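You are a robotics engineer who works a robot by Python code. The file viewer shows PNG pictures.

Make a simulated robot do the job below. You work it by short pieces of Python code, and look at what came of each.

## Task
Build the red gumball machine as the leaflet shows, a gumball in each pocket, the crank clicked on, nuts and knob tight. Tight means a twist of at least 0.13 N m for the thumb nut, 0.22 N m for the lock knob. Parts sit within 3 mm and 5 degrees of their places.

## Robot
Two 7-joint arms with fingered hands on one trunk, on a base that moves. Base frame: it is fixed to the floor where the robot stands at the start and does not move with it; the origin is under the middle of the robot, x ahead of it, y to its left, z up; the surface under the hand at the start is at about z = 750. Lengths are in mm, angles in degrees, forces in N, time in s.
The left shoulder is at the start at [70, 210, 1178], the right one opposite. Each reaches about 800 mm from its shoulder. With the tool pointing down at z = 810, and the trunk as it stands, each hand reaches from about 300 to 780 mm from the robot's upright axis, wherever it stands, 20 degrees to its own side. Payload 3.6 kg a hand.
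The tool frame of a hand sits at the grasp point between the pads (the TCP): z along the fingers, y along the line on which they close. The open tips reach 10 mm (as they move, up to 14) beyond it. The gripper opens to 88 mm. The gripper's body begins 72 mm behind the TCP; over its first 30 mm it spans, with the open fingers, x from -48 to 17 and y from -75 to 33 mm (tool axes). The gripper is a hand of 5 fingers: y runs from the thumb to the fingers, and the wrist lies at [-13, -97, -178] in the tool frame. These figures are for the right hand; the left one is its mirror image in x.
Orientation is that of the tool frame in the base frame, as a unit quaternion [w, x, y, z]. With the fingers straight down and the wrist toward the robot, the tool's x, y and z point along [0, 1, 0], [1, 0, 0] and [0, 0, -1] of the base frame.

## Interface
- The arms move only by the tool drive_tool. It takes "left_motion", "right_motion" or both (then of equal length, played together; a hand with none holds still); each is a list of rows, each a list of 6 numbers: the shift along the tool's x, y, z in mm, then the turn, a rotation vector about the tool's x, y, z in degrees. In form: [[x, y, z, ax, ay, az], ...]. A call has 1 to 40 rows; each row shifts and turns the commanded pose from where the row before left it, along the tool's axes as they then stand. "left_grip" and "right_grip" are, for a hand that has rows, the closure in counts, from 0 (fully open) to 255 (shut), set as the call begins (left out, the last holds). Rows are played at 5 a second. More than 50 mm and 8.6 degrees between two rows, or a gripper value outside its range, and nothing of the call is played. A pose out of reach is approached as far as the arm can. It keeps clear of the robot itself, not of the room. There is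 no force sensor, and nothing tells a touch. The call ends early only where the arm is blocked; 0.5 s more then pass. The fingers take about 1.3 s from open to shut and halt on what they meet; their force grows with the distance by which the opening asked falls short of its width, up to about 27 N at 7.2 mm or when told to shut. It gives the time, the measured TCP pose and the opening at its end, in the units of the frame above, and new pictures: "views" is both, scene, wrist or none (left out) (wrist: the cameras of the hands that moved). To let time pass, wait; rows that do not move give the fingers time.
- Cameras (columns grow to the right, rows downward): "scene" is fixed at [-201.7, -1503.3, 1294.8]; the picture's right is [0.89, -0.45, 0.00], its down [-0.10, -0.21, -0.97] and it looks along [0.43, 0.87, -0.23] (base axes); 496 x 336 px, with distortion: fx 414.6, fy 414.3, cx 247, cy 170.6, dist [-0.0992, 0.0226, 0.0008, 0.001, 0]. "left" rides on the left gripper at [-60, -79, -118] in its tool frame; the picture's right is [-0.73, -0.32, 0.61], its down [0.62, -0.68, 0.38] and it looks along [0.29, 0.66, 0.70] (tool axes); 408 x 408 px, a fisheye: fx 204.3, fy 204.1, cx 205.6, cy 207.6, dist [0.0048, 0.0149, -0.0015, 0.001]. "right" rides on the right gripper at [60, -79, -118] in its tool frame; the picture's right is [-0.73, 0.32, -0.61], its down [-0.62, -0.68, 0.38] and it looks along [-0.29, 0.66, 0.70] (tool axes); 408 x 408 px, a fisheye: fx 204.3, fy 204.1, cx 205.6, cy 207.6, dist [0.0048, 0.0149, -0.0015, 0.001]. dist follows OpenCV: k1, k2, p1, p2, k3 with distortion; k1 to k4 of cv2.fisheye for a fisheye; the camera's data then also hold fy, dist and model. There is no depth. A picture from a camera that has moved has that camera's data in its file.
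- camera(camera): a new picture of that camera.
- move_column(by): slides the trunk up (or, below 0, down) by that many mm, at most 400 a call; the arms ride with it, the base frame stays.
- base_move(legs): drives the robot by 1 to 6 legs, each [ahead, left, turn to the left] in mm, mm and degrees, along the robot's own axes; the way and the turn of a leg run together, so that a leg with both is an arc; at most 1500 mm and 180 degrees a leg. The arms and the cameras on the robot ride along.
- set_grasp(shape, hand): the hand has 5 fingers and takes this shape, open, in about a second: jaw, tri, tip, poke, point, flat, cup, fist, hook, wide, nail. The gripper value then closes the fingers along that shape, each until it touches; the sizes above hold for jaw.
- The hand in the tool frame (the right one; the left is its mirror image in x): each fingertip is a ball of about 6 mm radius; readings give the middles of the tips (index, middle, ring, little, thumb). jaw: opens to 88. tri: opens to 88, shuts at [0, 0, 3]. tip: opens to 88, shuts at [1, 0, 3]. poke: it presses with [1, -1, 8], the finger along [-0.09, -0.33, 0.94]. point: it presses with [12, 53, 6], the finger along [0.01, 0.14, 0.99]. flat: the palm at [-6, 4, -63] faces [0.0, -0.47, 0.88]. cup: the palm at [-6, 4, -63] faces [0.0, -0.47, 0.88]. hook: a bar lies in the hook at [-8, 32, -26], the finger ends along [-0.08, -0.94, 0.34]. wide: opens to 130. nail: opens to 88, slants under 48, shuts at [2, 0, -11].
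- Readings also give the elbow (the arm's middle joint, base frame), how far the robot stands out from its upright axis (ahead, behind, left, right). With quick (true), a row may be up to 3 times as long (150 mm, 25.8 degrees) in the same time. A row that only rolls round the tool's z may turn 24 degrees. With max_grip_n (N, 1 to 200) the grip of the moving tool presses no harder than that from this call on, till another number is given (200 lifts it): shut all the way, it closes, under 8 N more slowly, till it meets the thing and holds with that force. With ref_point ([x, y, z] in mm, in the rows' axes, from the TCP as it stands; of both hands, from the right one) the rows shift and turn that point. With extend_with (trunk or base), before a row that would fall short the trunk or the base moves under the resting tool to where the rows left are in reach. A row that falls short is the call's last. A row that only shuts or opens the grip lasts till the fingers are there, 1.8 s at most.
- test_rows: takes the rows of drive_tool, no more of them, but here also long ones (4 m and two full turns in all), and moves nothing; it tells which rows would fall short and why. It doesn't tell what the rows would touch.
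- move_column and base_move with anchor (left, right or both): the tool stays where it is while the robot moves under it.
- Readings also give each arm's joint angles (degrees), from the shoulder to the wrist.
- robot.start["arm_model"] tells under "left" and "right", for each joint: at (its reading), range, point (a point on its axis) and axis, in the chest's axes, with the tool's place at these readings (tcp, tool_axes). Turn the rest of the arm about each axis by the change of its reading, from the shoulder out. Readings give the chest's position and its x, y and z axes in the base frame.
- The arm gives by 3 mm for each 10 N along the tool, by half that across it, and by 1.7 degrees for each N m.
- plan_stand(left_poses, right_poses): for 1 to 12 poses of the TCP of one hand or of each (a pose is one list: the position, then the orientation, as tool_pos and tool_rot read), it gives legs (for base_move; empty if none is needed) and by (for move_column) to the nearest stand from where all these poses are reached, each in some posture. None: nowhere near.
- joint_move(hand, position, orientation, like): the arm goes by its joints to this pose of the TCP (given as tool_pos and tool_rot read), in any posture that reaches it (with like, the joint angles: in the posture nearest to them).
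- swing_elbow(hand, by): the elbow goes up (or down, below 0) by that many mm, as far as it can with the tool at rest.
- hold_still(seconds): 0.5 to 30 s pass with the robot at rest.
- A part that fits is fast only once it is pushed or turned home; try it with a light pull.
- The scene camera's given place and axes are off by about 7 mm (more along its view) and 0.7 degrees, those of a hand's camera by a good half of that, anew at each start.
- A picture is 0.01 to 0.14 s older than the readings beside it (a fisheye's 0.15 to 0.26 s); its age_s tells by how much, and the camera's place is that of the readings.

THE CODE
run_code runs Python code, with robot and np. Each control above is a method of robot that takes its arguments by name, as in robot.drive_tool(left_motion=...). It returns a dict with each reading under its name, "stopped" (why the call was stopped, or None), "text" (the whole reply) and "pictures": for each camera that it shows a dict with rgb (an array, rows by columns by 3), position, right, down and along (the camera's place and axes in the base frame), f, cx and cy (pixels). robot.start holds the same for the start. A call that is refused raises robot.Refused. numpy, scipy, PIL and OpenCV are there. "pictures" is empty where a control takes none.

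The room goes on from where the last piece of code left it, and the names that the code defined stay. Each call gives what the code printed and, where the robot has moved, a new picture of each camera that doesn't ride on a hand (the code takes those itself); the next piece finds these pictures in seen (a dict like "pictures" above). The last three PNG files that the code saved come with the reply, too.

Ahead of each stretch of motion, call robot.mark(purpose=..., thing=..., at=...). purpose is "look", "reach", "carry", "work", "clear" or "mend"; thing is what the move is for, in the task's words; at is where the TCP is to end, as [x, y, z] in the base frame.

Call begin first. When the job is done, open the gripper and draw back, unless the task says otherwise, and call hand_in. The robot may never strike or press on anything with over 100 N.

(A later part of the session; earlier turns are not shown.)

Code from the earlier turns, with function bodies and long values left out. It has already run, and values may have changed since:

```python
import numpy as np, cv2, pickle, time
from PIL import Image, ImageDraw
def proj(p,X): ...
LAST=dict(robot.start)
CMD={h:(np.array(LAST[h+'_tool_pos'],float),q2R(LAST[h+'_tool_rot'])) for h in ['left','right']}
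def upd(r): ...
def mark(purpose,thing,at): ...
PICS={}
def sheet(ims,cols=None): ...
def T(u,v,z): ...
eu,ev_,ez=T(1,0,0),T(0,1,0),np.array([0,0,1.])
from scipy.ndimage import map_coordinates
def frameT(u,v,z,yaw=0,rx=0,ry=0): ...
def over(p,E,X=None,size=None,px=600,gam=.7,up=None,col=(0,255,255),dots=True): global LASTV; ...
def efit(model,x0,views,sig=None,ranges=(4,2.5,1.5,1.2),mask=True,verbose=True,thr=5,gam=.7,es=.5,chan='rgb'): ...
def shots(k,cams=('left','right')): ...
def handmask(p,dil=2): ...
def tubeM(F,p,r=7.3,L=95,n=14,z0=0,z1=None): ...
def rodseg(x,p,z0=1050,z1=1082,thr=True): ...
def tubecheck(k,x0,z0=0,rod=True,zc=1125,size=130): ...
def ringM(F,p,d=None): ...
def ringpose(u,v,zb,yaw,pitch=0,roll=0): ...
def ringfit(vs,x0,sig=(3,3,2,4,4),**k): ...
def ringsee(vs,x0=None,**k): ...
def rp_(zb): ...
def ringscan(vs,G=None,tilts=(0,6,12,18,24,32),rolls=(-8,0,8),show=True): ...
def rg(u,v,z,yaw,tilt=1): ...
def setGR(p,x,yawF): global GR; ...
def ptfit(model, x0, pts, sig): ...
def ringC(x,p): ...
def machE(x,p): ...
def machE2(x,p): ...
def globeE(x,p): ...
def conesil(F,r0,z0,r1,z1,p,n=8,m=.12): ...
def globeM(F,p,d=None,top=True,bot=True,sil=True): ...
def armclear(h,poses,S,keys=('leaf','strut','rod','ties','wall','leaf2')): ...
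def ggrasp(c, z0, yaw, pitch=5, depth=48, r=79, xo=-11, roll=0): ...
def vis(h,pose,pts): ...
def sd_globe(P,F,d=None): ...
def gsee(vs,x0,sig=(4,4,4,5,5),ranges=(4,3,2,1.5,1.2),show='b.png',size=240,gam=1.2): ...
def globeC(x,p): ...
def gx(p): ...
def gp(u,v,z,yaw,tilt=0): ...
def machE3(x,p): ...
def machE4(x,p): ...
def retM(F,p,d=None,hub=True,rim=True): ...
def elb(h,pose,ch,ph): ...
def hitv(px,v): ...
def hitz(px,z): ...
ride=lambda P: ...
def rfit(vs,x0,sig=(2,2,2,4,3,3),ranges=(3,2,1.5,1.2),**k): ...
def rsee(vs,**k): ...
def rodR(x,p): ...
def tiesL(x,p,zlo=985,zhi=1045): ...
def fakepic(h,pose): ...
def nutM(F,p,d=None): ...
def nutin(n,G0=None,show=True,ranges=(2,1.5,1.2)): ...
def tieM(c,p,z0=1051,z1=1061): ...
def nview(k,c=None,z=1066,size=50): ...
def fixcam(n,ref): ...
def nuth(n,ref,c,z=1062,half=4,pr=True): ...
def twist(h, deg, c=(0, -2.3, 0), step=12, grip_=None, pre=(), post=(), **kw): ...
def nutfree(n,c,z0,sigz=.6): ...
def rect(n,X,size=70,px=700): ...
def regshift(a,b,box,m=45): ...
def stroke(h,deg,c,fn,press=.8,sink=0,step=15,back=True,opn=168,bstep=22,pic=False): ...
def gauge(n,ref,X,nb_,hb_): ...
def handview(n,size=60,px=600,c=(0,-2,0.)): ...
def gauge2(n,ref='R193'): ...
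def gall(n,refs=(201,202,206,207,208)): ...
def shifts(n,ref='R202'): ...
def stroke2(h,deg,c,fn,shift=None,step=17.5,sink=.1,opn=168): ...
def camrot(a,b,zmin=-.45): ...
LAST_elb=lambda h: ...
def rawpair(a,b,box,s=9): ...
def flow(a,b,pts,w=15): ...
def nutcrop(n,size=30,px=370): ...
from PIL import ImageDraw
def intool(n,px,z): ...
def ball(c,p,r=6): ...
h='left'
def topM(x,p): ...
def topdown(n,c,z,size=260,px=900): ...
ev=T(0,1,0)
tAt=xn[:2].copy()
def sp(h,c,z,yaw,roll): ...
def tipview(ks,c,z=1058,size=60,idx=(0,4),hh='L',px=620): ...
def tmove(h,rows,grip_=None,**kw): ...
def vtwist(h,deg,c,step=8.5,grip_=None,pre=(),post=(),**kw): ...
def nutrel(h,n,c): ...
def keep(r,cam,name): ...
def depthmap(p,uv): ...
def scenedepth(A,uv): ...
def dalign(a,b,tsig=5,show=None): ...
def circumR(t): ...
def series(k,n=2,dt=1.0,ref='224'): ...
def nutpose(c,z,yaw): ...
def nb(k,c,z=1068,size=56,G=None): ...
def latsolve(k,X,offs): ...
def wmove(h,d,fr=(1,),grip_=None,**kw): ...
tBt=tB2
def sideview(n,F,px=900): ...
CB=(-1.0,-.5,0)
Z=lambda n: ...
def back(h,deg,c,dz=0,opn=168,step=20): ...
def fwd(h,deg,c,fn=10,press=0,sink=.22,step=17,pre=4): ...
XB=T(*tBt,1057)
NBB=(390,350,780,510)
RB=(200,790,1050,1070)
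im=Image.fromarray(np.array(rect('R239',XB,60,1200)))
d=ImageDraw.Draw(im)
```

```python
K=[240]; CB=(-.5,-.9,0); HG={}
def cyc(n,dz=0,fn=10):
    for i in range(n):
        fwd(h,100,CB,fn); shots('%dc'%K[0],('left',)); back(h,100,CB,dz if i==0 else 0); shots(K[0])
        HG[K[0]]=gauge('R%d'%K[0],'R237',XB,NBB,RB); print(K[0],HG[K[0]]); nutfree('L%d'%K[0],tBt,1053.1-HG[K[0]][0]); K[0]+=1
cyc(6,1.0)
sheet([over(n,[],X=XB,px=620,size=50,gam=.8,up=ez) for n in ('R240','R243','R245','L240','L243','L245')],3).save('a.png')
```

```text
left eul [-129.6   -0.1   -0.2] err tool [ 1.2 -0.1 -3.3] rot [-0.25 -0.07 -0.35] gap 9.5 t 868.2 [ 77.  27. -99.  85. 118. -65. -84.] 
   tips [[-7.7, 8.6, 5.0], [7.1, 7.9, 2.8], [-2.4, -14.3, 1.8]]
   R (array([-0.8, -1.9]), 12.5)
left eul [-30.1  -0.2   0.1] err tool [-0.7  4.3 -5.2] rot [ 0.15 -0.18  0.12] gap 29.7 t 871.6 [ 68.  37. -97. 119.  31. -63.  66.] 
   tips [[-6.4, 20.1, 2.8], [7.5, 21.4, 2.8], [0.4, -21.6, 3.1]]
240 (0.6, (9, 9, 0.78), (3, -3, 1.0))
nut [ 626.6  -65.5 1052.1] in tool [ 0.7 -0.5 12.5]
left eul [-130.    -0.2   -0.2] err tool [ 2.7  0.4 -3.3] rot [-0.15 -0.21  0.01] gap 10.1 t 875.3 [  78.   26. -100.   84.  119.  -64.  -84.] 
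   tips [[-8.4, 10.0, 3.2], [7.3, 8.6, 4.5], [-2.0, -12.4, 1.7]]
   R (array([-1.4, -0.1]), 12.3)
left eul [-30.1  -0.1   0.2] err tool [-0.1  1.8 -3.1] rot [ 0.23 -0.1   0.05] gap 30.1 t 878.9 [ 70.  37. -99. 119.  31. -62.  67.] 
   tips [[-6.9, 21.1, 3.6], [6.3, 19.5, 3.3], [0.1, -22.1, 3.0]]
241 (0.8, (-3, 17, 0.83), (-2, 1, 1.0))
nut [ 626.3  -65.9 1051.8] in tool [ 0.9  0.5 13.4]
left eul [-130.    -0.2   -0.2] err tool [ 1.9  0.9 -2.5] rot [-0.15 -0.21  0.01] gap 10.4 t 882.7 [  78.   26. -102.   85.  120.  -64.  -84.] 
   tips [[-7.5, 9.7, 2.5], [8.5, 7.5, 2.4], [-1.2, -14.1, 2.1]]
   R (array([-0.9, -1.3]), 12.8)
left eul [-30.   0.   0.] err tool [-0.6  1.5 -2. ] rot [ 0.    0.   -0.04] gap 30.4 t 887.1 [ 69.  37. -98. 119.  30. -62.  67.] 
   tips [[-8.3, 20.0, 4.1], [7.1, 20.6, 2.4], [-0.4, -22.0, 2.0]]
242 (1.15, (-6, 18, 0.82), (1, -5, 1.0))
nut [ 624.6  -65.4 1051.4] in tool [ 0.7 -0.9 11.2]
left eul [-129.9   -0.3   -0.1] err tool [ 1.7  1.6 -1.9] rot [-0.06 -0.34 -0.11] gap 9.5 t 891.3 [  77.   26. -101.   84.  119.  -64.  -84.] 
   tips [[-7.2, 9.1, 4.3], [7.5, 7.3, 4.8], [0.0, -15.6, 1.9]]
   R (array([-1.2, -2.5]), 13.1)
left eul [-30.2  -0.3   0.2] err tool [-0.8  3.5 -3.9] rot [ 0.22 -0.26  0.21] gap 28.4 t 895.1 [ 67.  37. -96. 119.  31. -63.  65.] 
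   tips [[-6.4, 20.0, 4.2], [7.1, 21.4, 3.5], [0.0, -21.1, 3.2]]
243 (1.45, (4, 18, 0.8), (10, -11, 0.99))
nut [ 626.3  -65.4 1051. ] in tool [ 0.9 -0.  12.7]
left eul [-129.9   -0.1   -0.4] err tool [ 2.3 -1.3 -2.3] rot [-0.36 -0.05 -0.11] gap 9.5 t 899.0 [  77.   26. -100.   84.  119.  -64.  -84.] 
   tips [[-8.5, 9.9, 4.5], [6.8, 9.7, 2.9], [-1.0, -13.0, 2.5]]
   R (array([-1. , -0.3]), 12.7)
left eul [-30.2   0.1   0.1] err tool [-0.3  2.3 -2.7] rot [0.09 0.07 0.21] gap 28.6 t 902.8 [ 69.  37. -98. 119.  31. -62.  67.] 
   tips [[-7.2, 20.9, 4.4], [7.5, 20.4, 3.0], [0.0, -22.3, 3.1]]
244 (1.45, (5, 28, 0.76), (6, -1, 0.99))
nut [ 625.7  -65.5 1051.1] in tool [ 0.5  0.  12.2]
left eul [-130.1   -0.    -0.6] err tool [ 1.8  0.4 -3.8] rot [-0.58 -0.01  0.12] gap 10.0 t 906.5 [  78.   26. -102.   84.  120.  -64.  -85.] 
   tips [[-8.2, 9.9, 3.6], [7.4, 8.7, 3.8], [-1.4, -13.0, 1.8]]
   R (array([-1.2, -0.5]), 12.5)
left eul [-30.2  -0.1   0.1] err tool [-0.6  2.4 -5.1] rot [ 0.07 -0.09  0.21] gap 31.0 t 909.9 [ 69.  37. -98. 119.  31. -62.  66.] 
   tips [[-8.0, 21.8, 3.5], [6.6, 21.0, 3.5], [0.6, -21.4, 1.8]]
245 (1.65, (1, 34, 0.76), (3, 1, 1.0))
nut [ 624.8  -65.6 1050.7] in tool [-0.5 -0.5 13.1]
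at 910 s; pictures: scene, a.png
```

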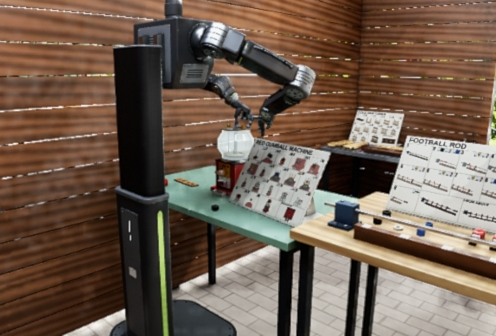

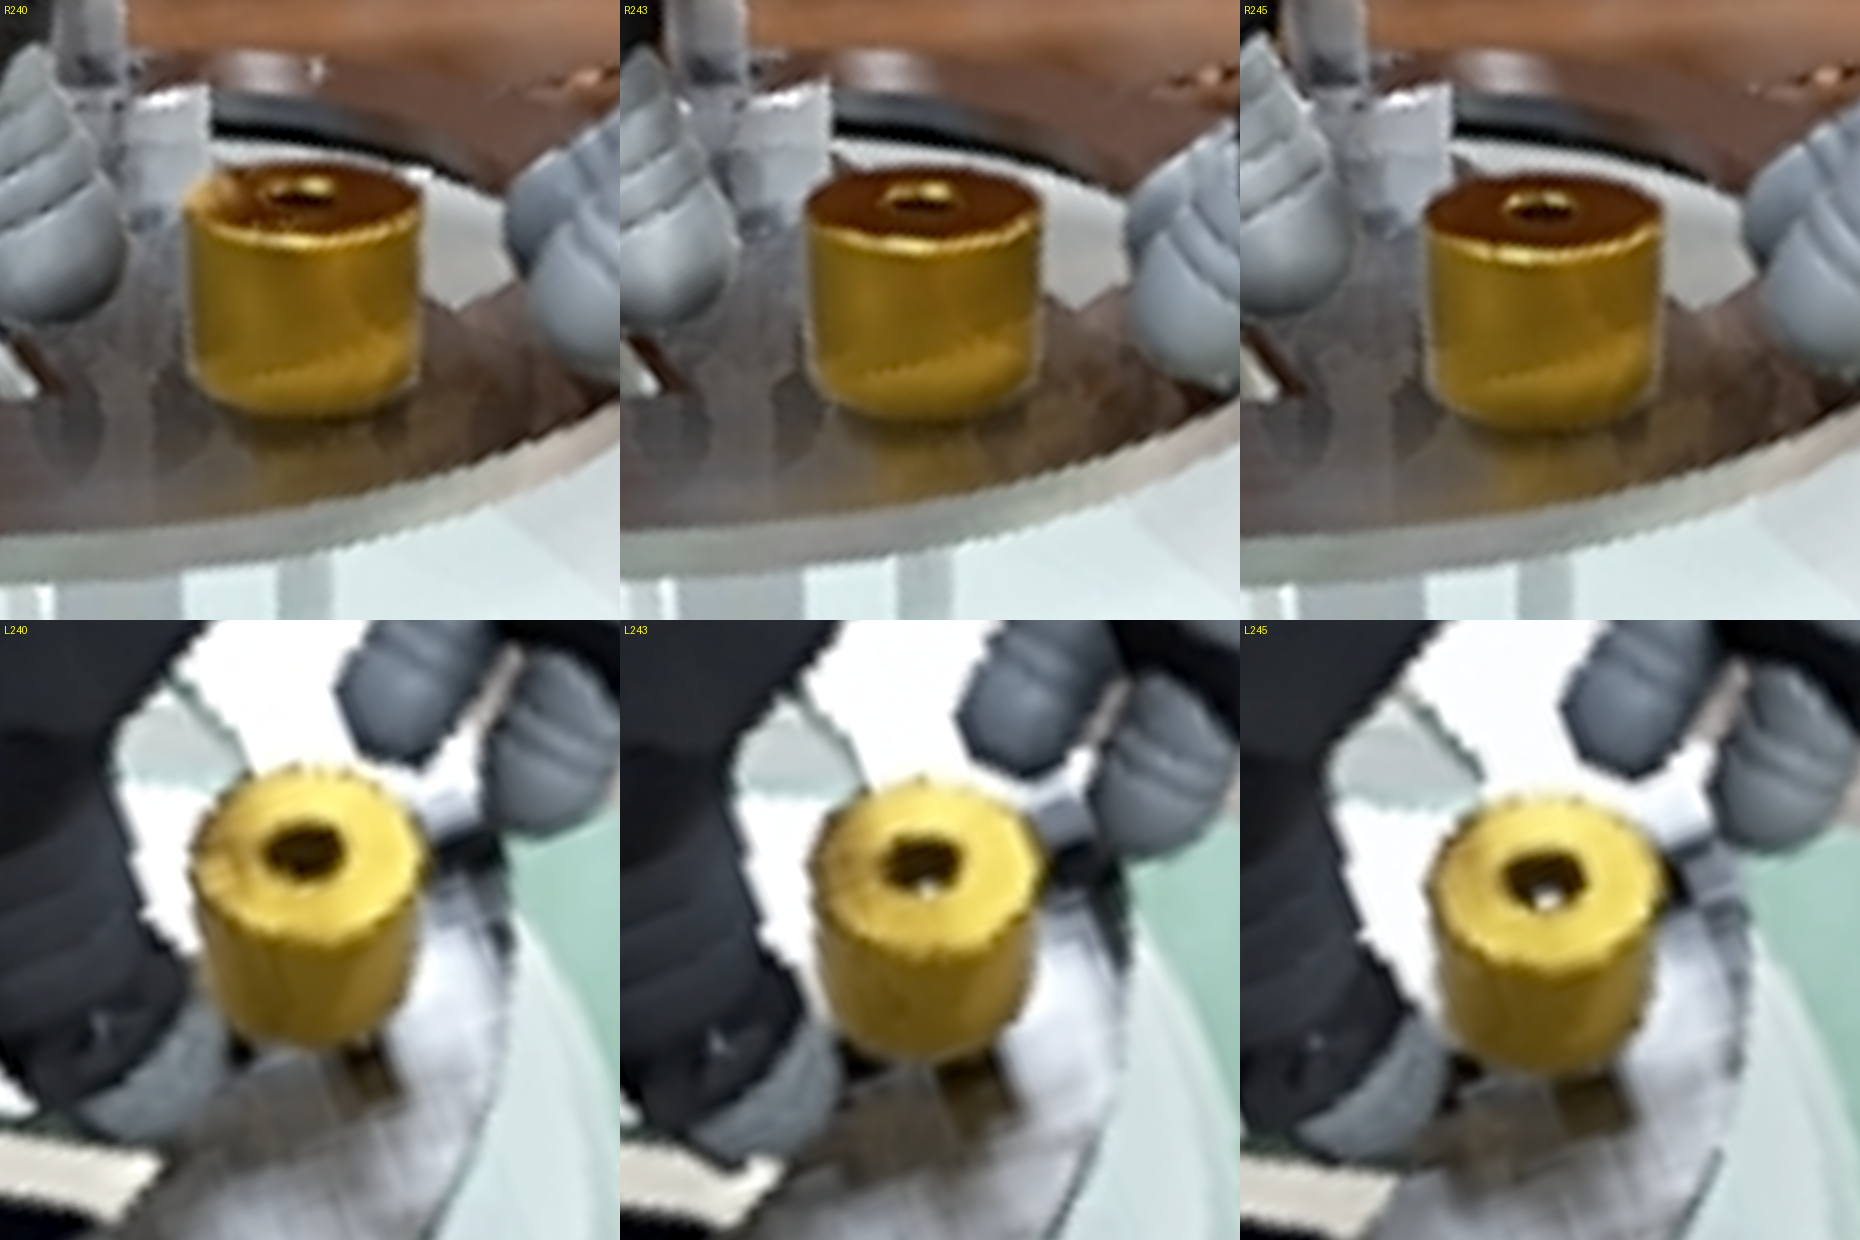

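```python
CB=(0,-.7,0)
cyc(5,0.8)
sheet([over(n,[],X=XB,px=620,size=50,gam=.8,up=ez) for n in ('R246','R248','R250','L246','L248','L250')],3).save('a.png')
```

```text
left eul [-129.9    0.    -0.2] err tool [ 3.3  0.4 -3.2] rot [-0.23  0.04 -0.11] gap 11.4 t 913.7 [  78.   26. -101.   85.  119.  -64.  -84.] 
   tips [[-8.1, 9.8, 3.0], [7.8, 7.8, 3.4], [-1.5, -12.7, 1.8]]
   R (array([-1.3, -0.4]), 12.3)
left eul [-30.1  -0.1  -0.1] err tool [-1.3  3.5 -3.5] rot [-0.09 -0.07  0.05] gap 30.5 t 917.4 [ 67.  37. -96. 119.  30. -63.  65.] 
   tips [[-7.2, 21.3, 3.8], [8.1, 21.3, 2.6], [-0.1, -22.0, 1.7]]
246 (1.95, (-8, 40, 0.79), (-1, 1, 0.99))
nut [ 624.6  -65.9 1050.4] in tool [ 0.  -1.3 11.8]
left eul [-130.2   -0.3   -0.3] err tool [ 2.5  0.7 -2.9] rot [-0.29 -0.3   0.23] gap 10.4 t 921.1 [  77.   26. -100.   84.  119.  -65.  -85.] 
   tips [[-6.7, 9.1, 4.0], [7.8, 7.9, 3.3], [-1.4, -14.1, 1.9]]
   R (array([-0.3, -1.6]), 12.5)
left eul [-30.4  -0.2   0.1] err tool [-0.4  2.7 -3.2] rot [ 0.15 -0.18  0.37] gap 29.9 t 924.5 [ 69.  37. -99. 119.  31. -62.  67.] 
   tips [[-7.6, 21.0, 4.5], [7.6, 22.6, 5.0], [-0.1, -21.1, 2.8]]
247 (2.35, (0, 35, 0.7), (8, -12, 0.99))
nut [ 626.9  -64.5 1050.5] in tool [ 1.4  0.7 13.7]
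left eul [-130.1    0.    -0.2] err tool [ 2.4 -0.2 -3.6] rot [-0.23  0.04  0.12] gap 11.3 t 928.5 [  78.   26. -102.   84.  120.  -63.  -85.] 
   tips [[-7.8, 8.7, 2.8], [8.2, 8.5, 3.3], [-1.6, -12.2, 1.9]]
   R (array([ 0.1, -0.3]), 12.0)
left eul [-30.2   0.    0. ] err tool [-1.9  3.1 -5.6] rot [0.   0.   0.21] gap 30.6 t 931.9 [ 69.  37. -98. 119.  31. -62.  67.] 
   tips [[-7.0, 20.9, 2.4], [8.4, 19.9, 3.0], [-0.9, -21.0, 1.7]]
248 (2.4, (-13, 60, 0.77), (-7, 12, 0.99))
nut [ 625.3  -65.7 1049.9] in tool [ 0.9 -0.6 12.4]
left eul [-130.    -0.1   -0.4] err tool [ 2.5  1.1 -4.8] rot [-0.36 -0.05  0.01] gap 10.8 t 935.7 [  77.   26. -101.   84.  119.  -64.  -85.] 
   tips [[-8.0, 8.9, 3.1], [6.8, 9.2, 2.3], [-2.5, -13.9, 2.2]]
   R (array([-0.4, -1.3]), 12.7)
left eul [-30.1   0.    0. ] err tool [-0.4  2.8 -4.9] rot [0.   0.   0.05] gap 31.5 t 939.2 [ 68.  37. -97. 119.  31. -63.  66.] 
   tips [[-8.4, 20.9, 3.5], [7.3, 19.6, 3.4], [0.6, -23.1, 2.2]]
249 (2.75, (-17, 53, 0.76), (-8, -2, 0.99))
nut [ 626.3  -64.6 1049.9] in tool [ 1.2 -0.3 13.5]
left eul [-130.    -0.3   -0.3] err tool [ 1.3  0.2 -5.1] rot [-0.29 -0.3   0.01] gap 10.7 t 943.0 [  77.   26. -100.   84.  118.  -64.  -84.] 
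   tips [[-7.5, 8.2, 3.5], [7.8, 9.5, 1.9], [-1.0, -13.9, 2.4]]
   R (array([ 1. , -1.3]), 12.8)
left eul [-30.2  -0.1   0.1] err tool [-1.6  2.3 -6.2] rot [ 0.07 -0.09  0.21] gap 29.2 t 946.4 [ 69.  37. -98. 119.  31. -62.  67.] 
   tips [[-8.0, 20.6, 3.4], [6.8, 20.3, 3.2], [-0.6, -22.6, 3.6]]
250 (2.65, (-23, 60, 0.72), (-15, 7, 0.99))
nut [ 625.5  -65.3 1050. ] in tool [ 1.3 -0.4 13.9]
at 947 s; pictures: scene, a.png
```

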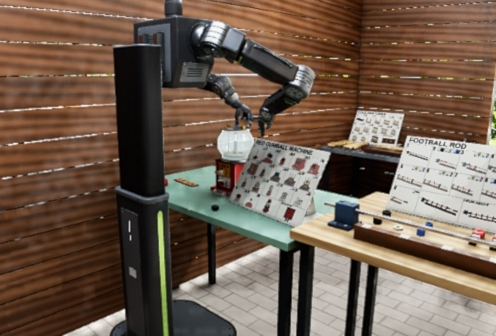

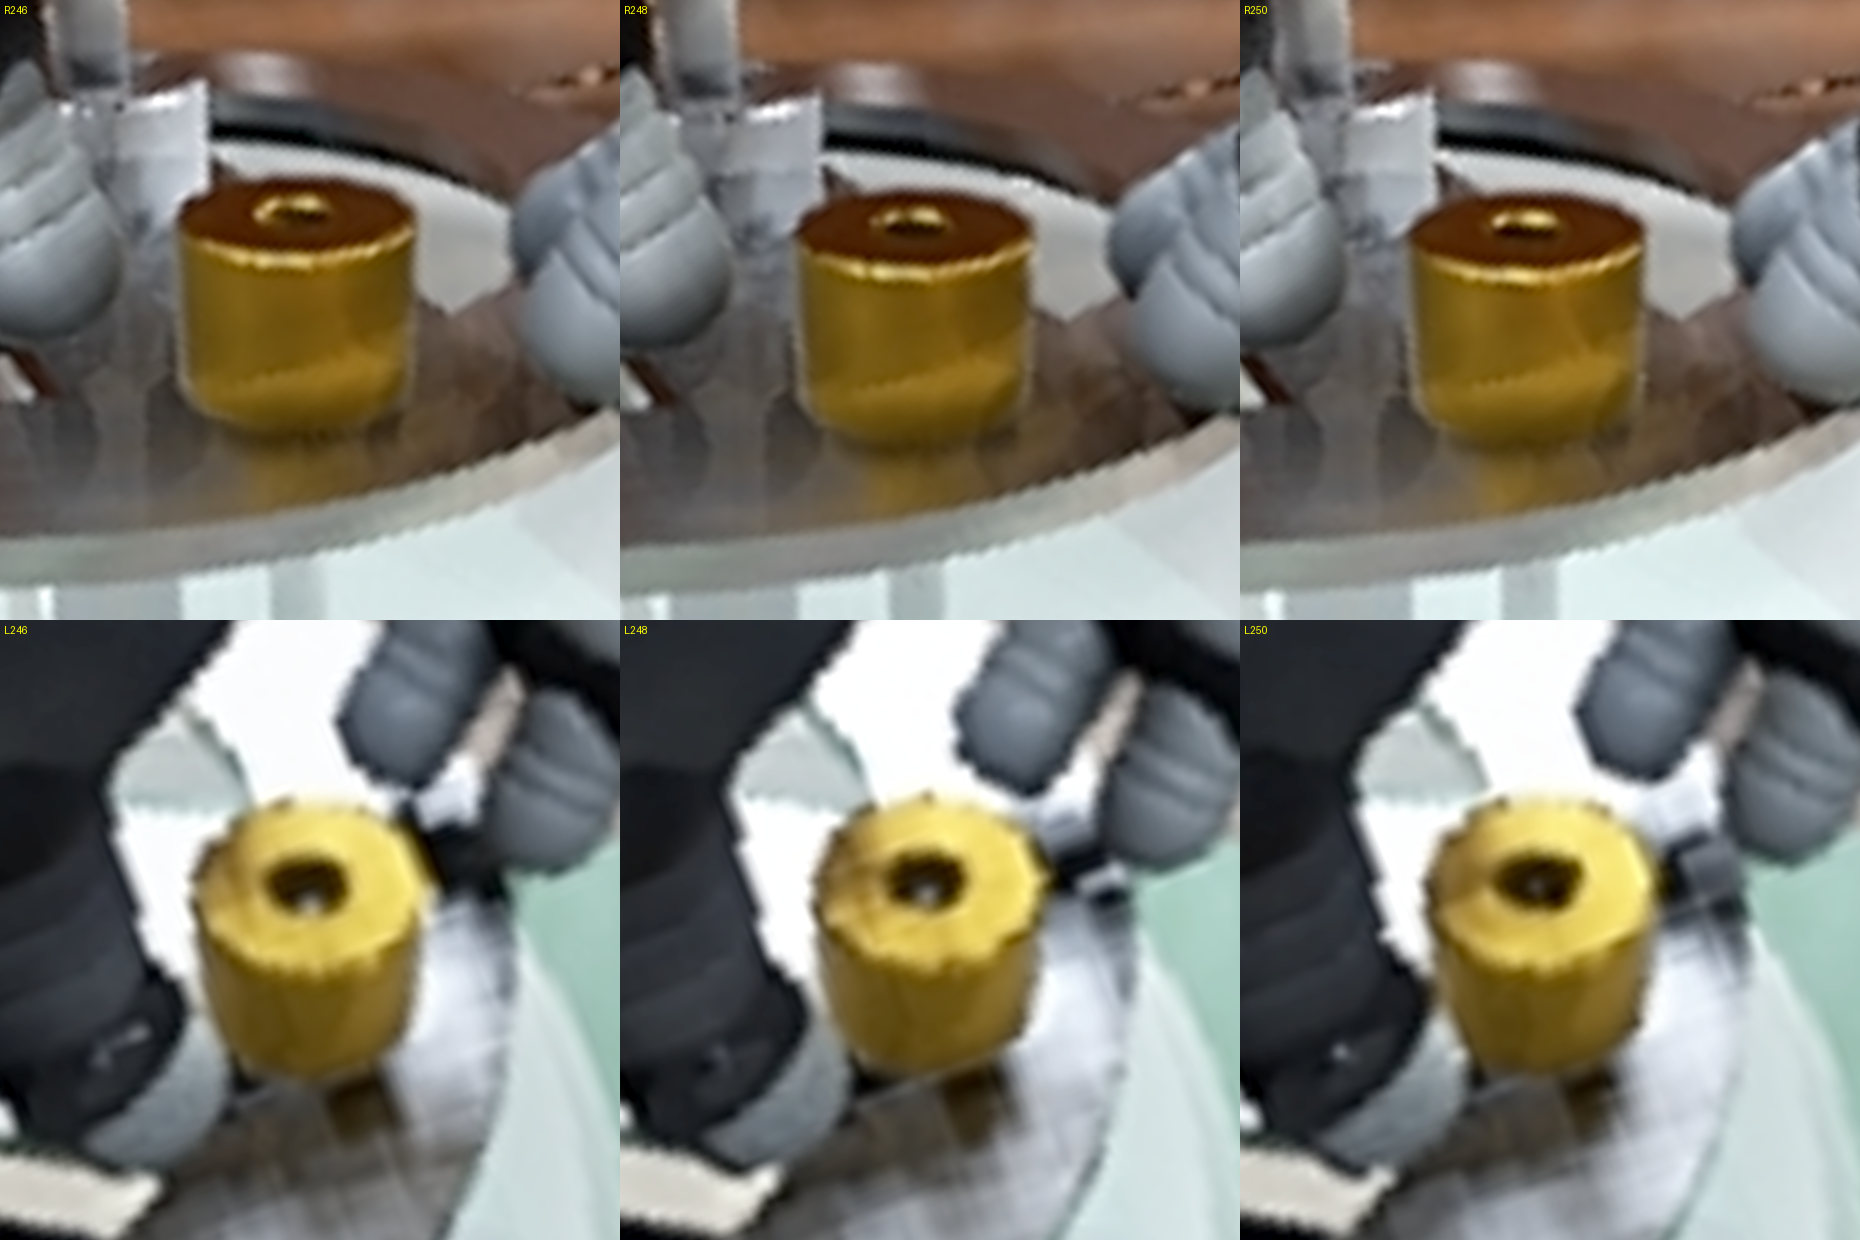

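```python
def gaugeB(n,ref='R237'):
    a,b=rect(ref,XB,60,1200),rect(n,XB,60,1200); s1=regshift(a,b,(410,385,760,500),110); s2=regshift(a,b,RB,60); return round((s1[1]-s2[1])*.05,2),s1,s2
for k in range(238,251): print(k,gaugeB('R%d'%k))
sheet([over(n,[],X=T(*tBt,1052),px=620,size=30,gam=.6,up=ez) for n in ('R237','R241','R245','R247','R249','R250')],3).save('a.png')
PICS['R250']['mask']=handmask(PICS['R250'])
x1=efit(topM,[626.5,-14,1046.3,-2.8],['R250','L250','L250c'],sig=(3,3,1,3),ranges=(4,2.5,1.5,1.2))
xb=efit(lambda x,p:nutM(frameT(*x),p),[625.5,-65.3,1050.3],['R250','L250'],sig=(2,2,1),ranges=(3,2,1.5,1.2))
```

```text
238 (0.25, (-9, 5, 0.89), (-2, 0, 1.0))
239 (0.45, (-3, 8, 0.93), (-3, -1, 1.0))
240 (0.65, (11, 10, 0.85), (3, -3, 1.0))
241 (0.85, (-3, 18, 0.96), (-2, 1, 1.0))
242 (1.2, (-7, 19, 0.97), (1, -5, 1.0))
243 (1.45, (5, 18, 0.95), (10, -11, 0.99))
244 (1.4, (7, 27, 0.95), (6, -1, 0.99))
245 (1.6, (4, 33, 0.93), (3, 1, 1.0))
246 (1.95, (-8, 40, 0.93), (-1, 1, 0.99))
247 (2.3, (0, 34, 0.86), (8, -12, 0.99))
248 (2.4, (-10, 60, 0.94), (-7, 12, 0.99))
249 (2.7, (-15, 52, 0.94), (-8, -2, 0.99))
250 (2.9, (-25, 65, 0.95), (-15, 7, 0.99))
x [ 626.469  -16.113 1045.874   -1.32 ] 
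 sd [0.038 0.053 0.065 0.252] 
 {'R250': (140, 0.41), 'L250': (137, 0.28), 'L250c': (150, 0.36)}
x [ 624.04   -65.224 1050.881] 
 sd [0.1   0.117 0.093] 
 {'R250': (59, 0.27), 'L250': (37, 0.42)}
at 947 s; pictures: a.png
```

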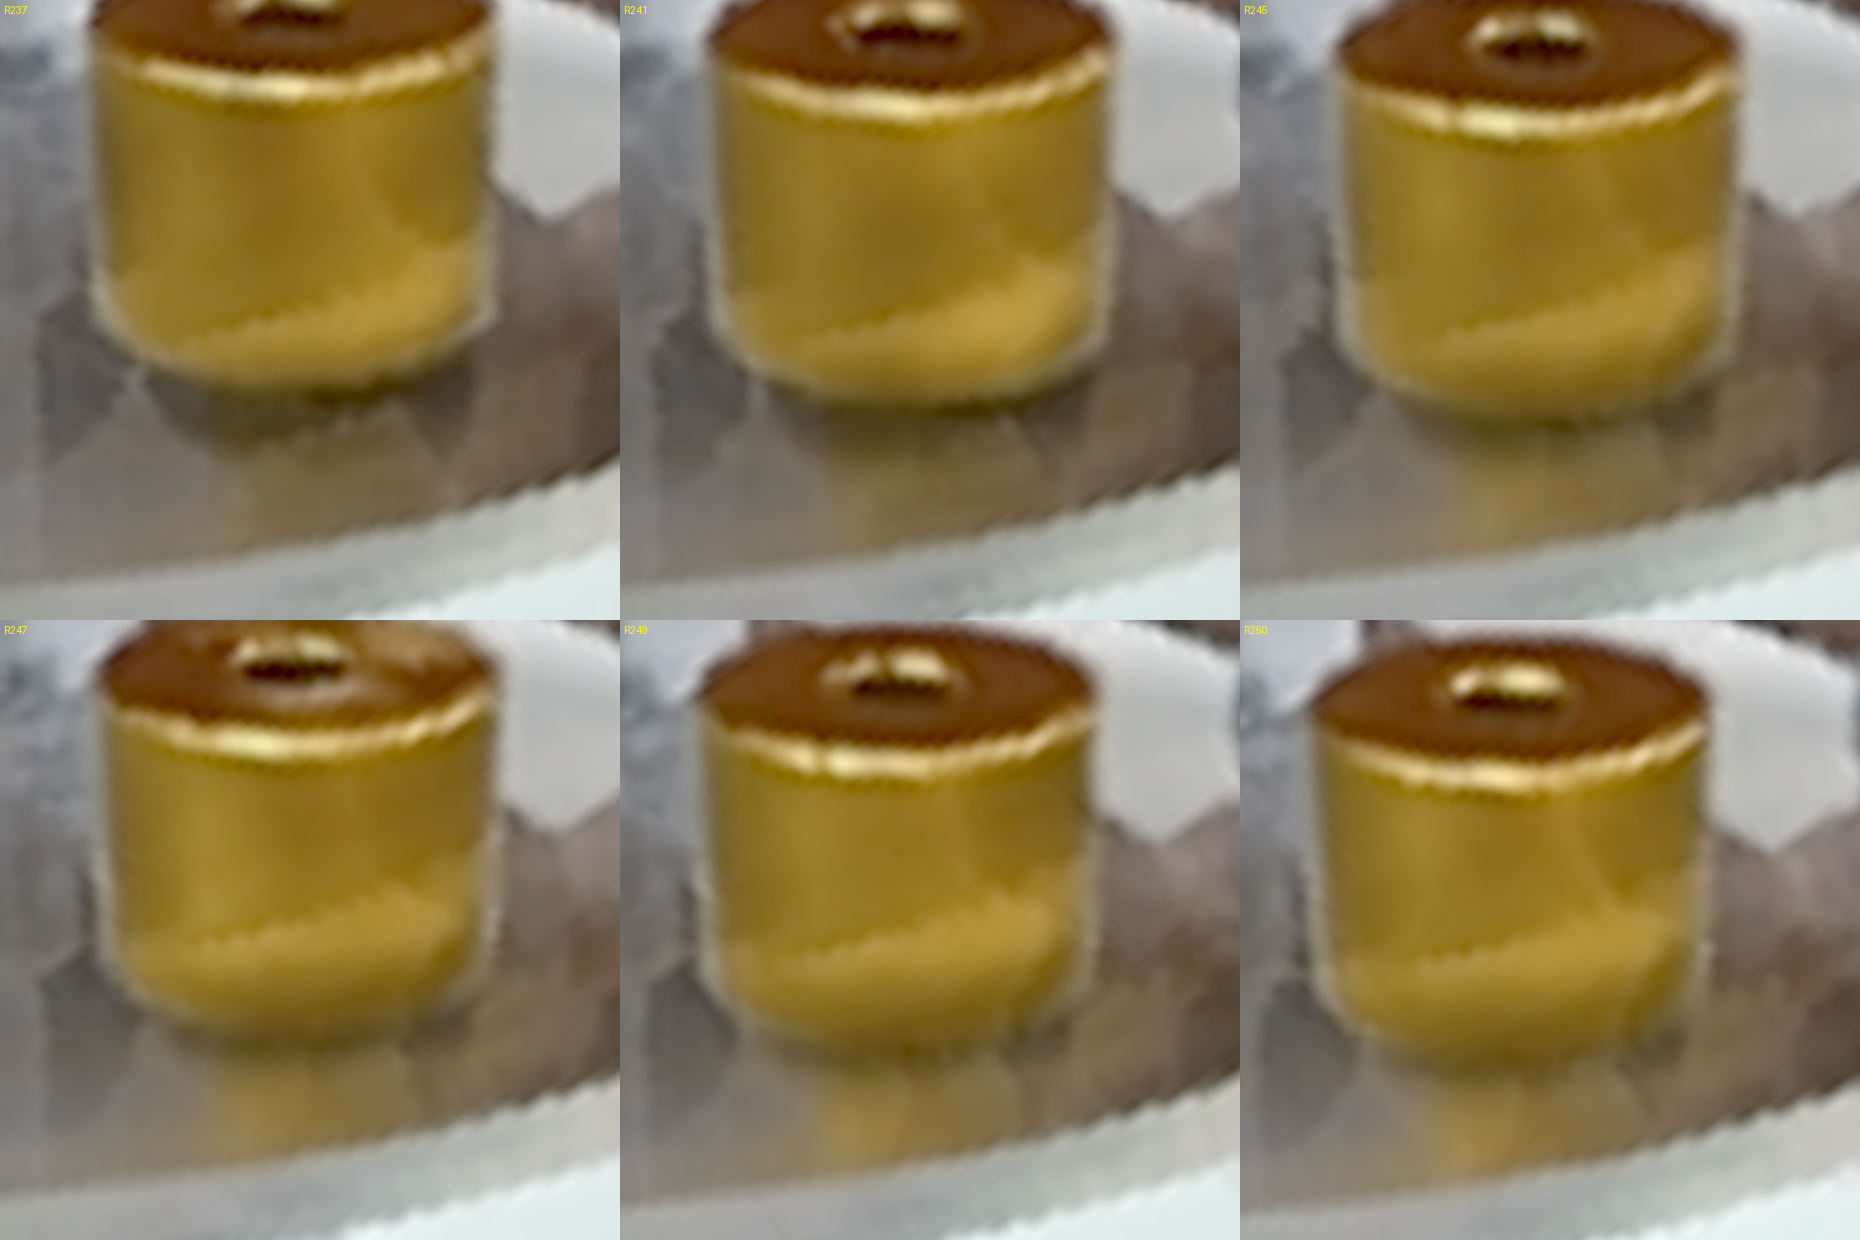

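```python
def cyc(n,dz=0,fn=10):
    for i in range(n):
        if i==0 and dz: tmove(h,[[.7,0,dz,0,0,0]])
        fwd(h,100,CB,fn,sink=0); shots('%dc'%K[0]); t=np.array(LAST[h+'_fingertips']); back(h,100,CB,0); shots(K[0])
        HG[K[0]]=gaugeB('R%d'%K[0]); print(K[0],HG[K[0]]); nutfree('L%d'%K[0],tBt,1053.1-HG[K[0]][0]); K[0]+=1
        if t[4,0]<-4.5: print('drag'); break
cyc(2,2.0)
sheet([over(n,[],X=XB,px=620,size=50,gam=.8,up=ez) for n in ('R250','R251','R252','L250','L251','L252')],3).save('a.png')
```

```text
left eul [-30.2  -0.    0.2] err tool [-0.2  1.8 -4.5] rot [ 0.16 -0.01  0.21] gap 29.2 t 947.4 [ 68.  37. -98. 119.  30. -62.  66.] 
   tips [[-8.0, 20.6, 3.4], [6.8, 20.3, 3.2], [-0.6, -22.6, 3.6]]
left eul [-130.2    0.1   -0.3] err tool [ 4.9 -0.8 -4. ] rot [-0.34  0.06  0.23] gap 7.6 t 950.7 [  78.   26. -102.   84.  120.  -63.  -86.] 
   tips [[-8.5, 9.6, 3.4], [7.6, 5.7, 2.1], [-3.2, -8.9, 2.2]]
   R (array([-1.9,  1.5]), 10.4)
left eul [-30.   -0.1   0.1] err tool [-0.7  3.3 -4.7] rot [ 0.07 -0.09 -0.04] gap 28.8 t 954.3 [ 69.  37. -99. 119.  31. -62.  67.] 
   tips [[-7.0, 21.0, 2.9], [8.2, 21.1, 3.9], [-0.1, -22.4, 3.1]]
251 (3.25, (-30, 66, 0.93), (-29, 1, 0.99))
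nut [ 625.5  -64.7 1049.2] in tool [ 0.6 -0.9 11.6]
left eul [-129.9   -0.2   -0.4] err tool [ 2.  -0.2 -5.5] rot [-0.38 -0.16 -0.11] gap 5.8 t 958.0 [  78.   26. -102.   84.  120.  -64.  -85.] 
   tips [[-7.5, 7.7, 3.6], [8.4, 4.6, 2.0], [-0.4, -8.8, 2.6]]
   R (array([-0.6,  0.9]), 9.7)
left eul [-30.4  -0.2   0.1] err tool [-0.8  2.1 -4.9] rot [ 0.15 -0.18  0.37] gap 30.9 t 961.8 [ 68.  37. -97. 118.  30. -62.  66.] 
   tips [[-7.5, 21.1, 2.6], [7.6, 20.7, 3.0], [0.1, -22.1, 1.2]]
252 (3.45, (-29, 74, 0.9), (-24, 5, 0.99))
nut [ 625.4  -63.8 1049. ] in tool [ 1.3 -0.3 12.1]
at 962 s; pictures: scene, a.png
```

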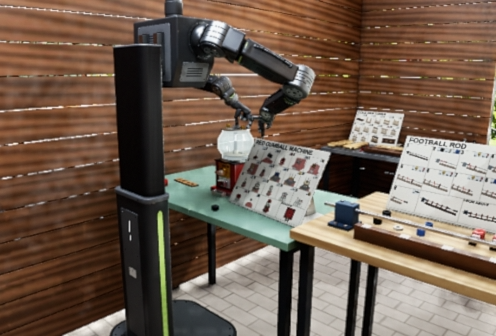

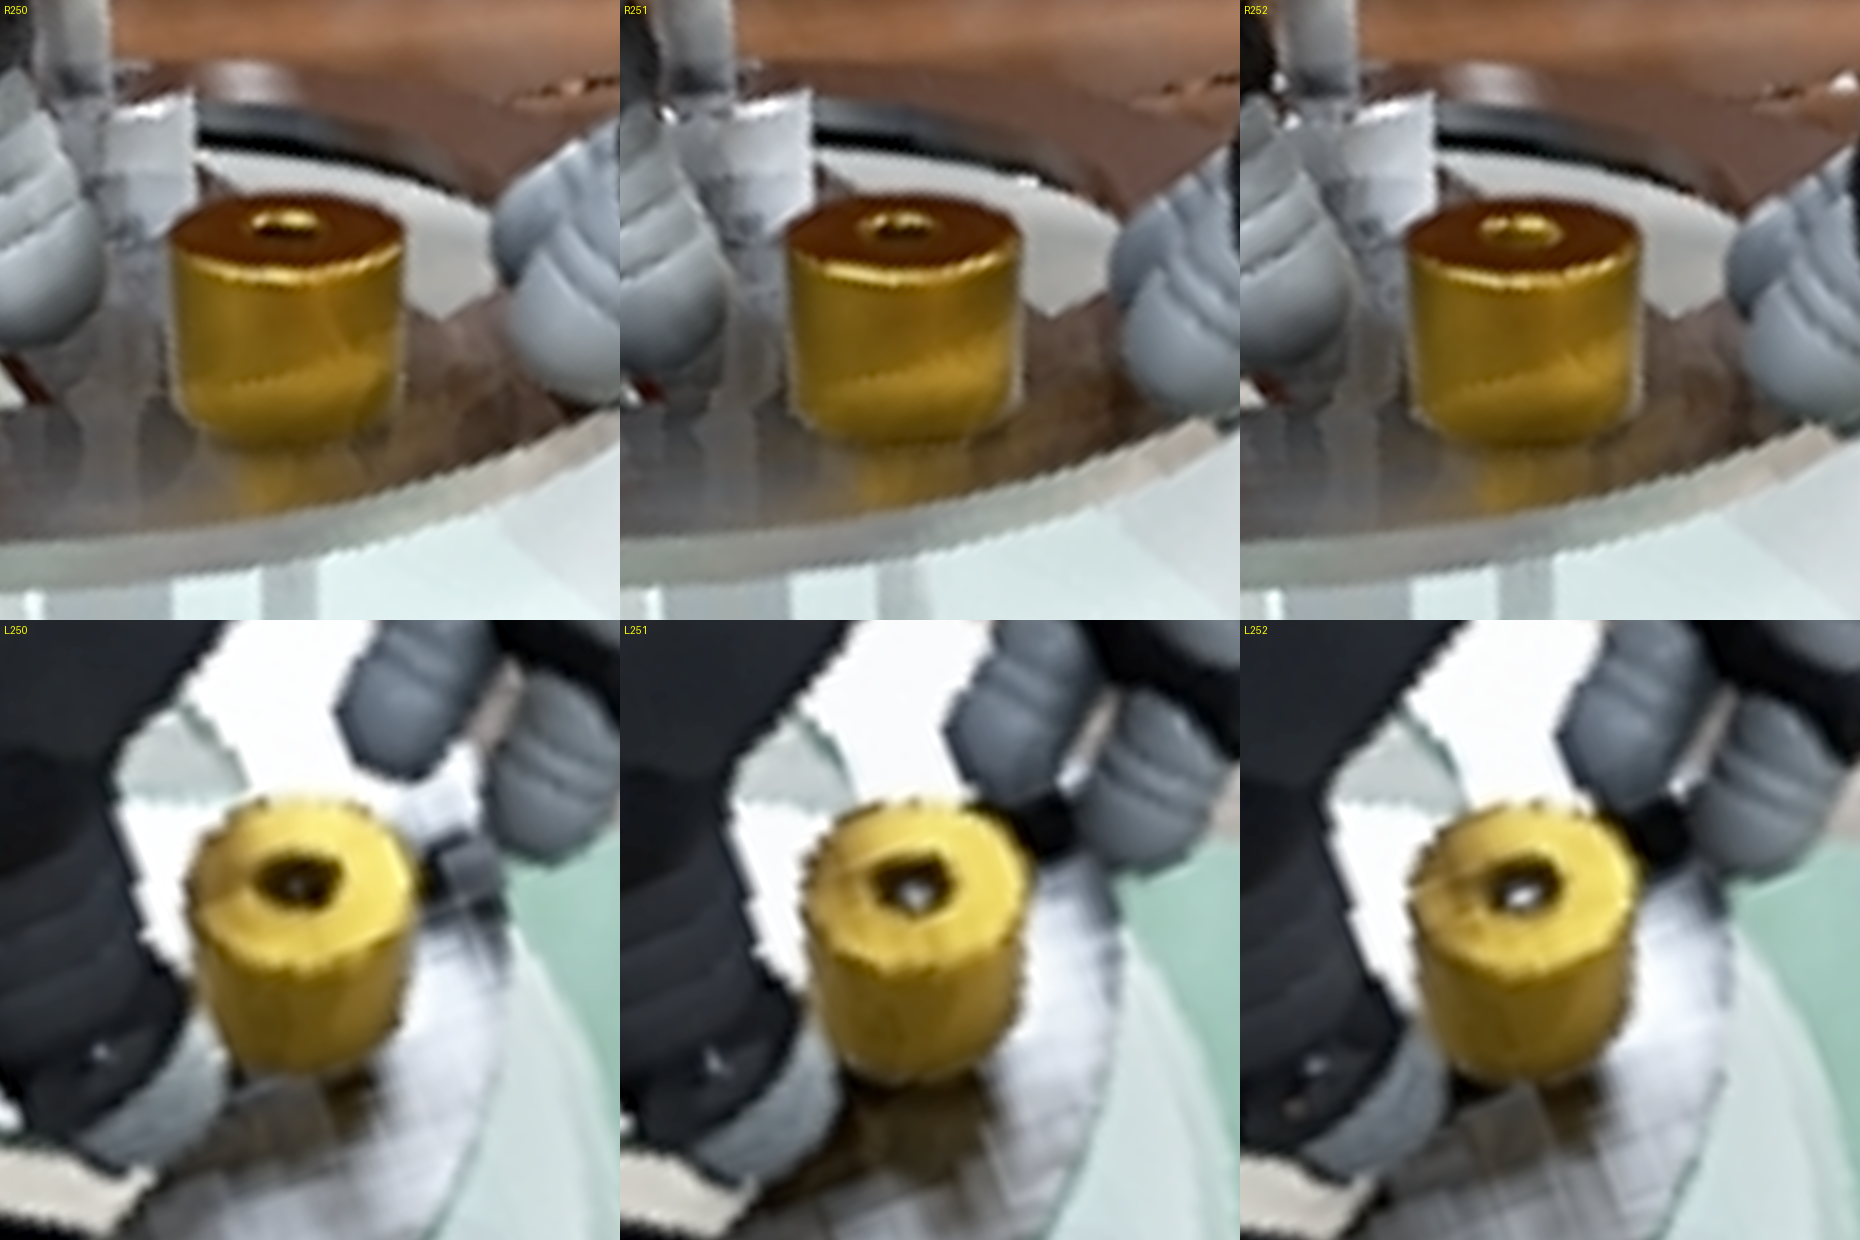

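```python
def phase12(n,c,ztop,show=False,amin=0):
    p=PICS[n]; img=np.ascontiguousarray(p['rgb']).astype(np.float32); mk=p['mask'] if 'mask' in p else handmask(p); p['mask']=mk
    c=np.array(c,float); th=np.radians(np.arange(0,360,2.5)); rr=np.arange(7.2,11.6,.05)
    co=[__import__('scipy.ndimage').ndimage.spline_filter(img[...,k],3) for k in range(3)]
    for it in range(4):
        X=(c[0]+rr[None,:]*np.cos(th)[:,None])[...,None]*eu+(c[1]+rr[None,:]*np.sin(th)[:,None])[...,None]*ev+ztop*ez; uv=proj(p,X)
        P=np.stack([map_coordinates(k,[uv[...,1],uv[...,0]],order=3,prefilter=False) for k in co],-1)
        g=np.linalg.norm(P[:,6:]-P[:,:-6],axis=2); rg=rr[3:-3]; sc=g*np.exp(-.5*((rg-9.2)/(1.6 if it<2 else .9))**2); k=sc.argmax(1); r=np.zeros(len(th)); w=np.zeros(len(th))
        for i in range(len(th)):
            a,b=max(k[i]-12,0),min(k[i]+13,len(rg)); ww=np.clip(g[i,a:b]-.55*g[i,k[i]],0,None); r[i]=(ww*rg[a:b]).sum()/(ww.sum()+1e-9); w[i]=min(g[i,k[i]]/25,1)
        m=uv[:,45].astype(int); w*=mk[m[:,1],m[:,0]]==0
        A=np.c_[np.ones_like(th),np.cos(th),np.sin(th),np.cos(2*th),np.sin(2*th),np.cos(3*th),np.sin(3*th),np.cos(4*th),np.sin(4*th),np.cos(12*th),np.sin(12*th)]; ww=w.copy()
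        for j in range(5):
            x=np.linalg.lstsq(np.vstack([A*ww[:,None],np.eye(11)[3:9]*.5]),np.r_[r*ww,np.zeros(6)],rcond=None)[0]; e=r-A@x; ww=w/np.sqrt(1+(e/.15)**2)
        c=c+x[1:3]
    ph=np.degrees(np.arctan2(x[10],x[9]))/12%30
    return round(float(ph),1),round(float(np.hypot(x[9],x[10])),3),round(float(np.median(np.abs(e))),3),c.round(1)
for k in range(237,253):
    z=1066.2-(gaugeB('R%d'%k)[0] if k>237 else 0); xn=nutfree.__wrapped__ if False else None
    print(k,phase12('L%d'%k,(625.5,-65.5),z-.3))
print('A',[phase12(n,(629,33),1062.7) for n in ('L236','L240c','L245c','L250c','L251c','L252c')])
```

```text
237 (20.5, 0.051, 0.273, array([627.1, -66.3]))
238 (6.8, 0.164, 0.14, array([624.4, -65.9]))
239 (2.4, 0.105, 0.108, array([626.8, -65.6]))
240 (9.8, 0.157, 0.151, array([627.3, -65.1]))
241 (14.1, 0.137, 0.134, array([626.7, -65.6]))
242 (14.4, 0.088, 0.228, array([625.6, -65.4]))
243 (7.6, 0.192, 0.138, array([625.7, -64.8]))
244 (7.3, 0.202, 0.162, array([626.1, -65.4]))
245 (11.5, 0.04, 0.133, array([625.3, -65.4]))
246 (10.9, 0.075, 0.155, array([625.1, -65.6]))
247 (9.7, 0.19, 0.146, array([627.4, -64.3]))
248 (9.2, 0.27, 0.169, array([625.9, -65.5]))
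249 (13.6, 0.071, 0.146, array([626.7, -64.5]))
250 (9.8, 0.141, 0.117, array([626.2, -64.8]))
251 (3.4, 0.135, 0.296, array([626.1, -65. ]))
252 (1.4, 0.093, 0.311, array([626.1, -64.3]))
A [(1.1, 0.113, 0.071, array([630.3,  31.6])), (0.3, 0.133, 0.062, array([628.6,  32.5])), (29.0, 0.118, 0.081, array([628.8,  31.9])), (29.9, 0.109, 0.066, array([628.9,  33.1])), (28.9, 0.102, 0.084, array([629.4,  32.5])), (0.6, 0.121, 0.06, array([628.1,  32.7]))]
at 962 s; pictures: none, as the robot has not moved
```

```python
def raw(cam,name,like):
    r=robot.camera(camera=cam); p=r['pictures'][cam]; PICS[name]={**PICS[like],'rgb':p['rgb'],'name':name,'t':r.get('t'),'age':p.get('age_s')}; PICS[name].pop('mask',None)
tmove(h,[[1.0,0,-1.5,0,0,0]]+Z(8),255,max_grip_n=3); shots(253); print(circumR(np.array(PICS['L253']['tips'])[[0,1,4]]))
t0=robot.hold_still(seconds=0.5); upd(t0); T0=LAST['t']
r=robot.drive_tool(left_motion=[[0,0,3.5,0,0,0]],views='wrist'); log=[(r['t'],r['pictures']['left'].get('age_s'),r['pictures']['left']['rgb'],r['left_fingertips'])]
for dt in (.5,.5,1.,1.):
    r=robot.hold_still(seconds=dt); c=robot.camera(camera='left'); log.append((c.get('t',r['t']),c['pictures']['left'].get('age_s'),c['pictures']['left']['rgb'],r['left_fingertips']))
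upd(r); p,R=CMD[h]; CMD[h]=(p+R@np.array([0,0,3.5]),R)
tmove(h,Z(1),168); shots(254)
for i,(t,a,im,tp) in enumerate(log):
    nm='L253'+'abcde'[i]; PICS[nm]={**PICS['L254'],'rgb':im,'name':nm}; print(round(t-T0,2),a,np.array(tp)[[0,1,4]].tolist()); dalign('L254',nm)
dalign('L254','L253');
```

```text
left eul [-30.5   0.1   0.3] err tool [-1.3  2.7 -3.9] rot [0.34 0.13 0.46] gap 11.0 t 964.2 [ 68.  37. -97. 118.  31. -62.  65.] 
   tips [[-7.1, 9.5, 3.8], [7.9, 8.1, 3.6], [0.1, -16.1, 2.0]]
(array([-0.7, -2.5]), 13.6)
left eul [-30.5   0.2   0.3] err tool [-0.4  1.5 -6.3] rot [0.26 0.22 0.46] gap 30.5 t 970.2 [ 67.  37. -97. 118.  30. -62.  65.] 
   tips [[-6.9, 20.1, 2.9], [8.0, 21.5, 3.2], [-0.4, -22.2, 3.2]]
0.6 0.217 [[-7.1, 9.5, 3.8], [7.5, 8.3, 3.0], [0.1, -16.1, 2.0]]
L254 L253a rot [-0.07  -0.012 -0.064] tr [ 0.2 -0.7  2.6] 6772 sd [0.025 0.015 0.025 0.11  0.196 0.23 ]
1.1 0.192 [[-7.1, 9.5, 3.8], [7.5, 8.3, 3.0], [0.1, -16.1, 2.0]]
L254 L253b rot [-0.062 -0.054 -0.05 ] tr [ 0.1 -0.8  1.4] 6772 sd [0.021 0.015 0.023 0.105 0.169 0.193]
1.6 0.2 [[-7.1, 9.5, 3.8], [7.5, 8.3, 3.0], [0.1, -16.1, 2.0]]
L254 L253c rot [-0.063 -0.052 -0.044] tr [ 0.2 -0.7  1.4] 6772 sd [0.022 0.015 0.024 0.106 0.173 0.196]
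2.6 0.197 [[-7.1, 9.5, 3.8], [7.5, 8.3, 3.0], [0.1, -16.1, 2.0]]
L254 L253d rot [-0.059 -0.05  -0.047] tr [ 0.2 -0.8  1.5] 6772 sd [0.022 0.015 0.024 0.109 0.175 0.198]
3.6 0.194 [[-7.1, 9.5, 3.8], [7.5, 8.3, 3.0], [0.1, -16.1, 2.0]]
L254 L253e rot [-0.056 -0.048 -0.047] tr [ 0.2 -0.8  1.4] 6772 sd [0.022 0.014 0.025 0.106 0.172 0.197]
L254 L253 rot [-0.041  0.012 -0.057] tr [ 0.3 -1.   3.2] 6772 sd [0.025 0.015 0.026 0.114 0.196 0.232]
at 971 s; pictures: scene
```

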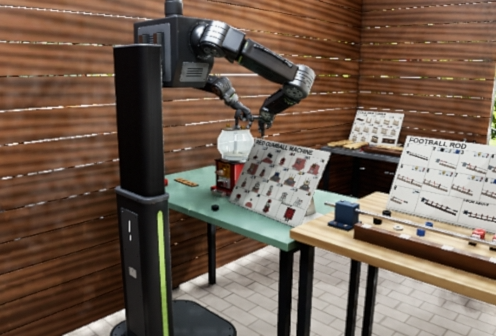

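```python
xn,g=nutfree('L254',tBt,1049.3); print(gaugeB('R254'))
d=np.array([g[0]-0,g[1]+1.5,g[2]-11.2]); print(d)
tmove(h,[[*d,0,0,0]]+Z(6),238,max_grip_n=200); shots(255); print(PICS['L255']['tips'],circumR(np.array(PICS['L255']['tips'])[[0,1,4]]))
dalign('R254','R255'); tipview([254,255],tBt,idx=(0,1,4),size=50)
```

```text
nut [ 626.6  -64.1 1049.2] in tool [ 0.   0.5 11.1]
(3.45, (-33, 74, 0.94), (-23, 5, 0.99))
[ 0.008  2.001 -0.116]
left eul [-30.4   0.2   0.3] err tool [ 0.5 -1.5 -4.8] rot [0.26 0.22 0.37] gap 6.0 t 972.7 [ 67.  37. -97. 118.  30. -62.  65.] 
   tips [[-9.3, 11.8, 3.3], [8.5, 1.1, -1.1], [-3.1, -6.0, 1.4]]
[[-8.3, 9.2, 2.4], [7.6, 4.0, 1.6], [21.1, -3.9, -54.0], [30.5, -6.0, -57.8], [0.8, -10.4, 2.7]] (array([-2.5, -0. ]), 10.9)
R254 R255 rot [-0.07   0.003  0.004] tr [-0.1  1.4  0. ] 13702 sd [0.008 0.004 0.004 0.016 0.015 0.031]
at 973 s; pictures: scene, a.png
```

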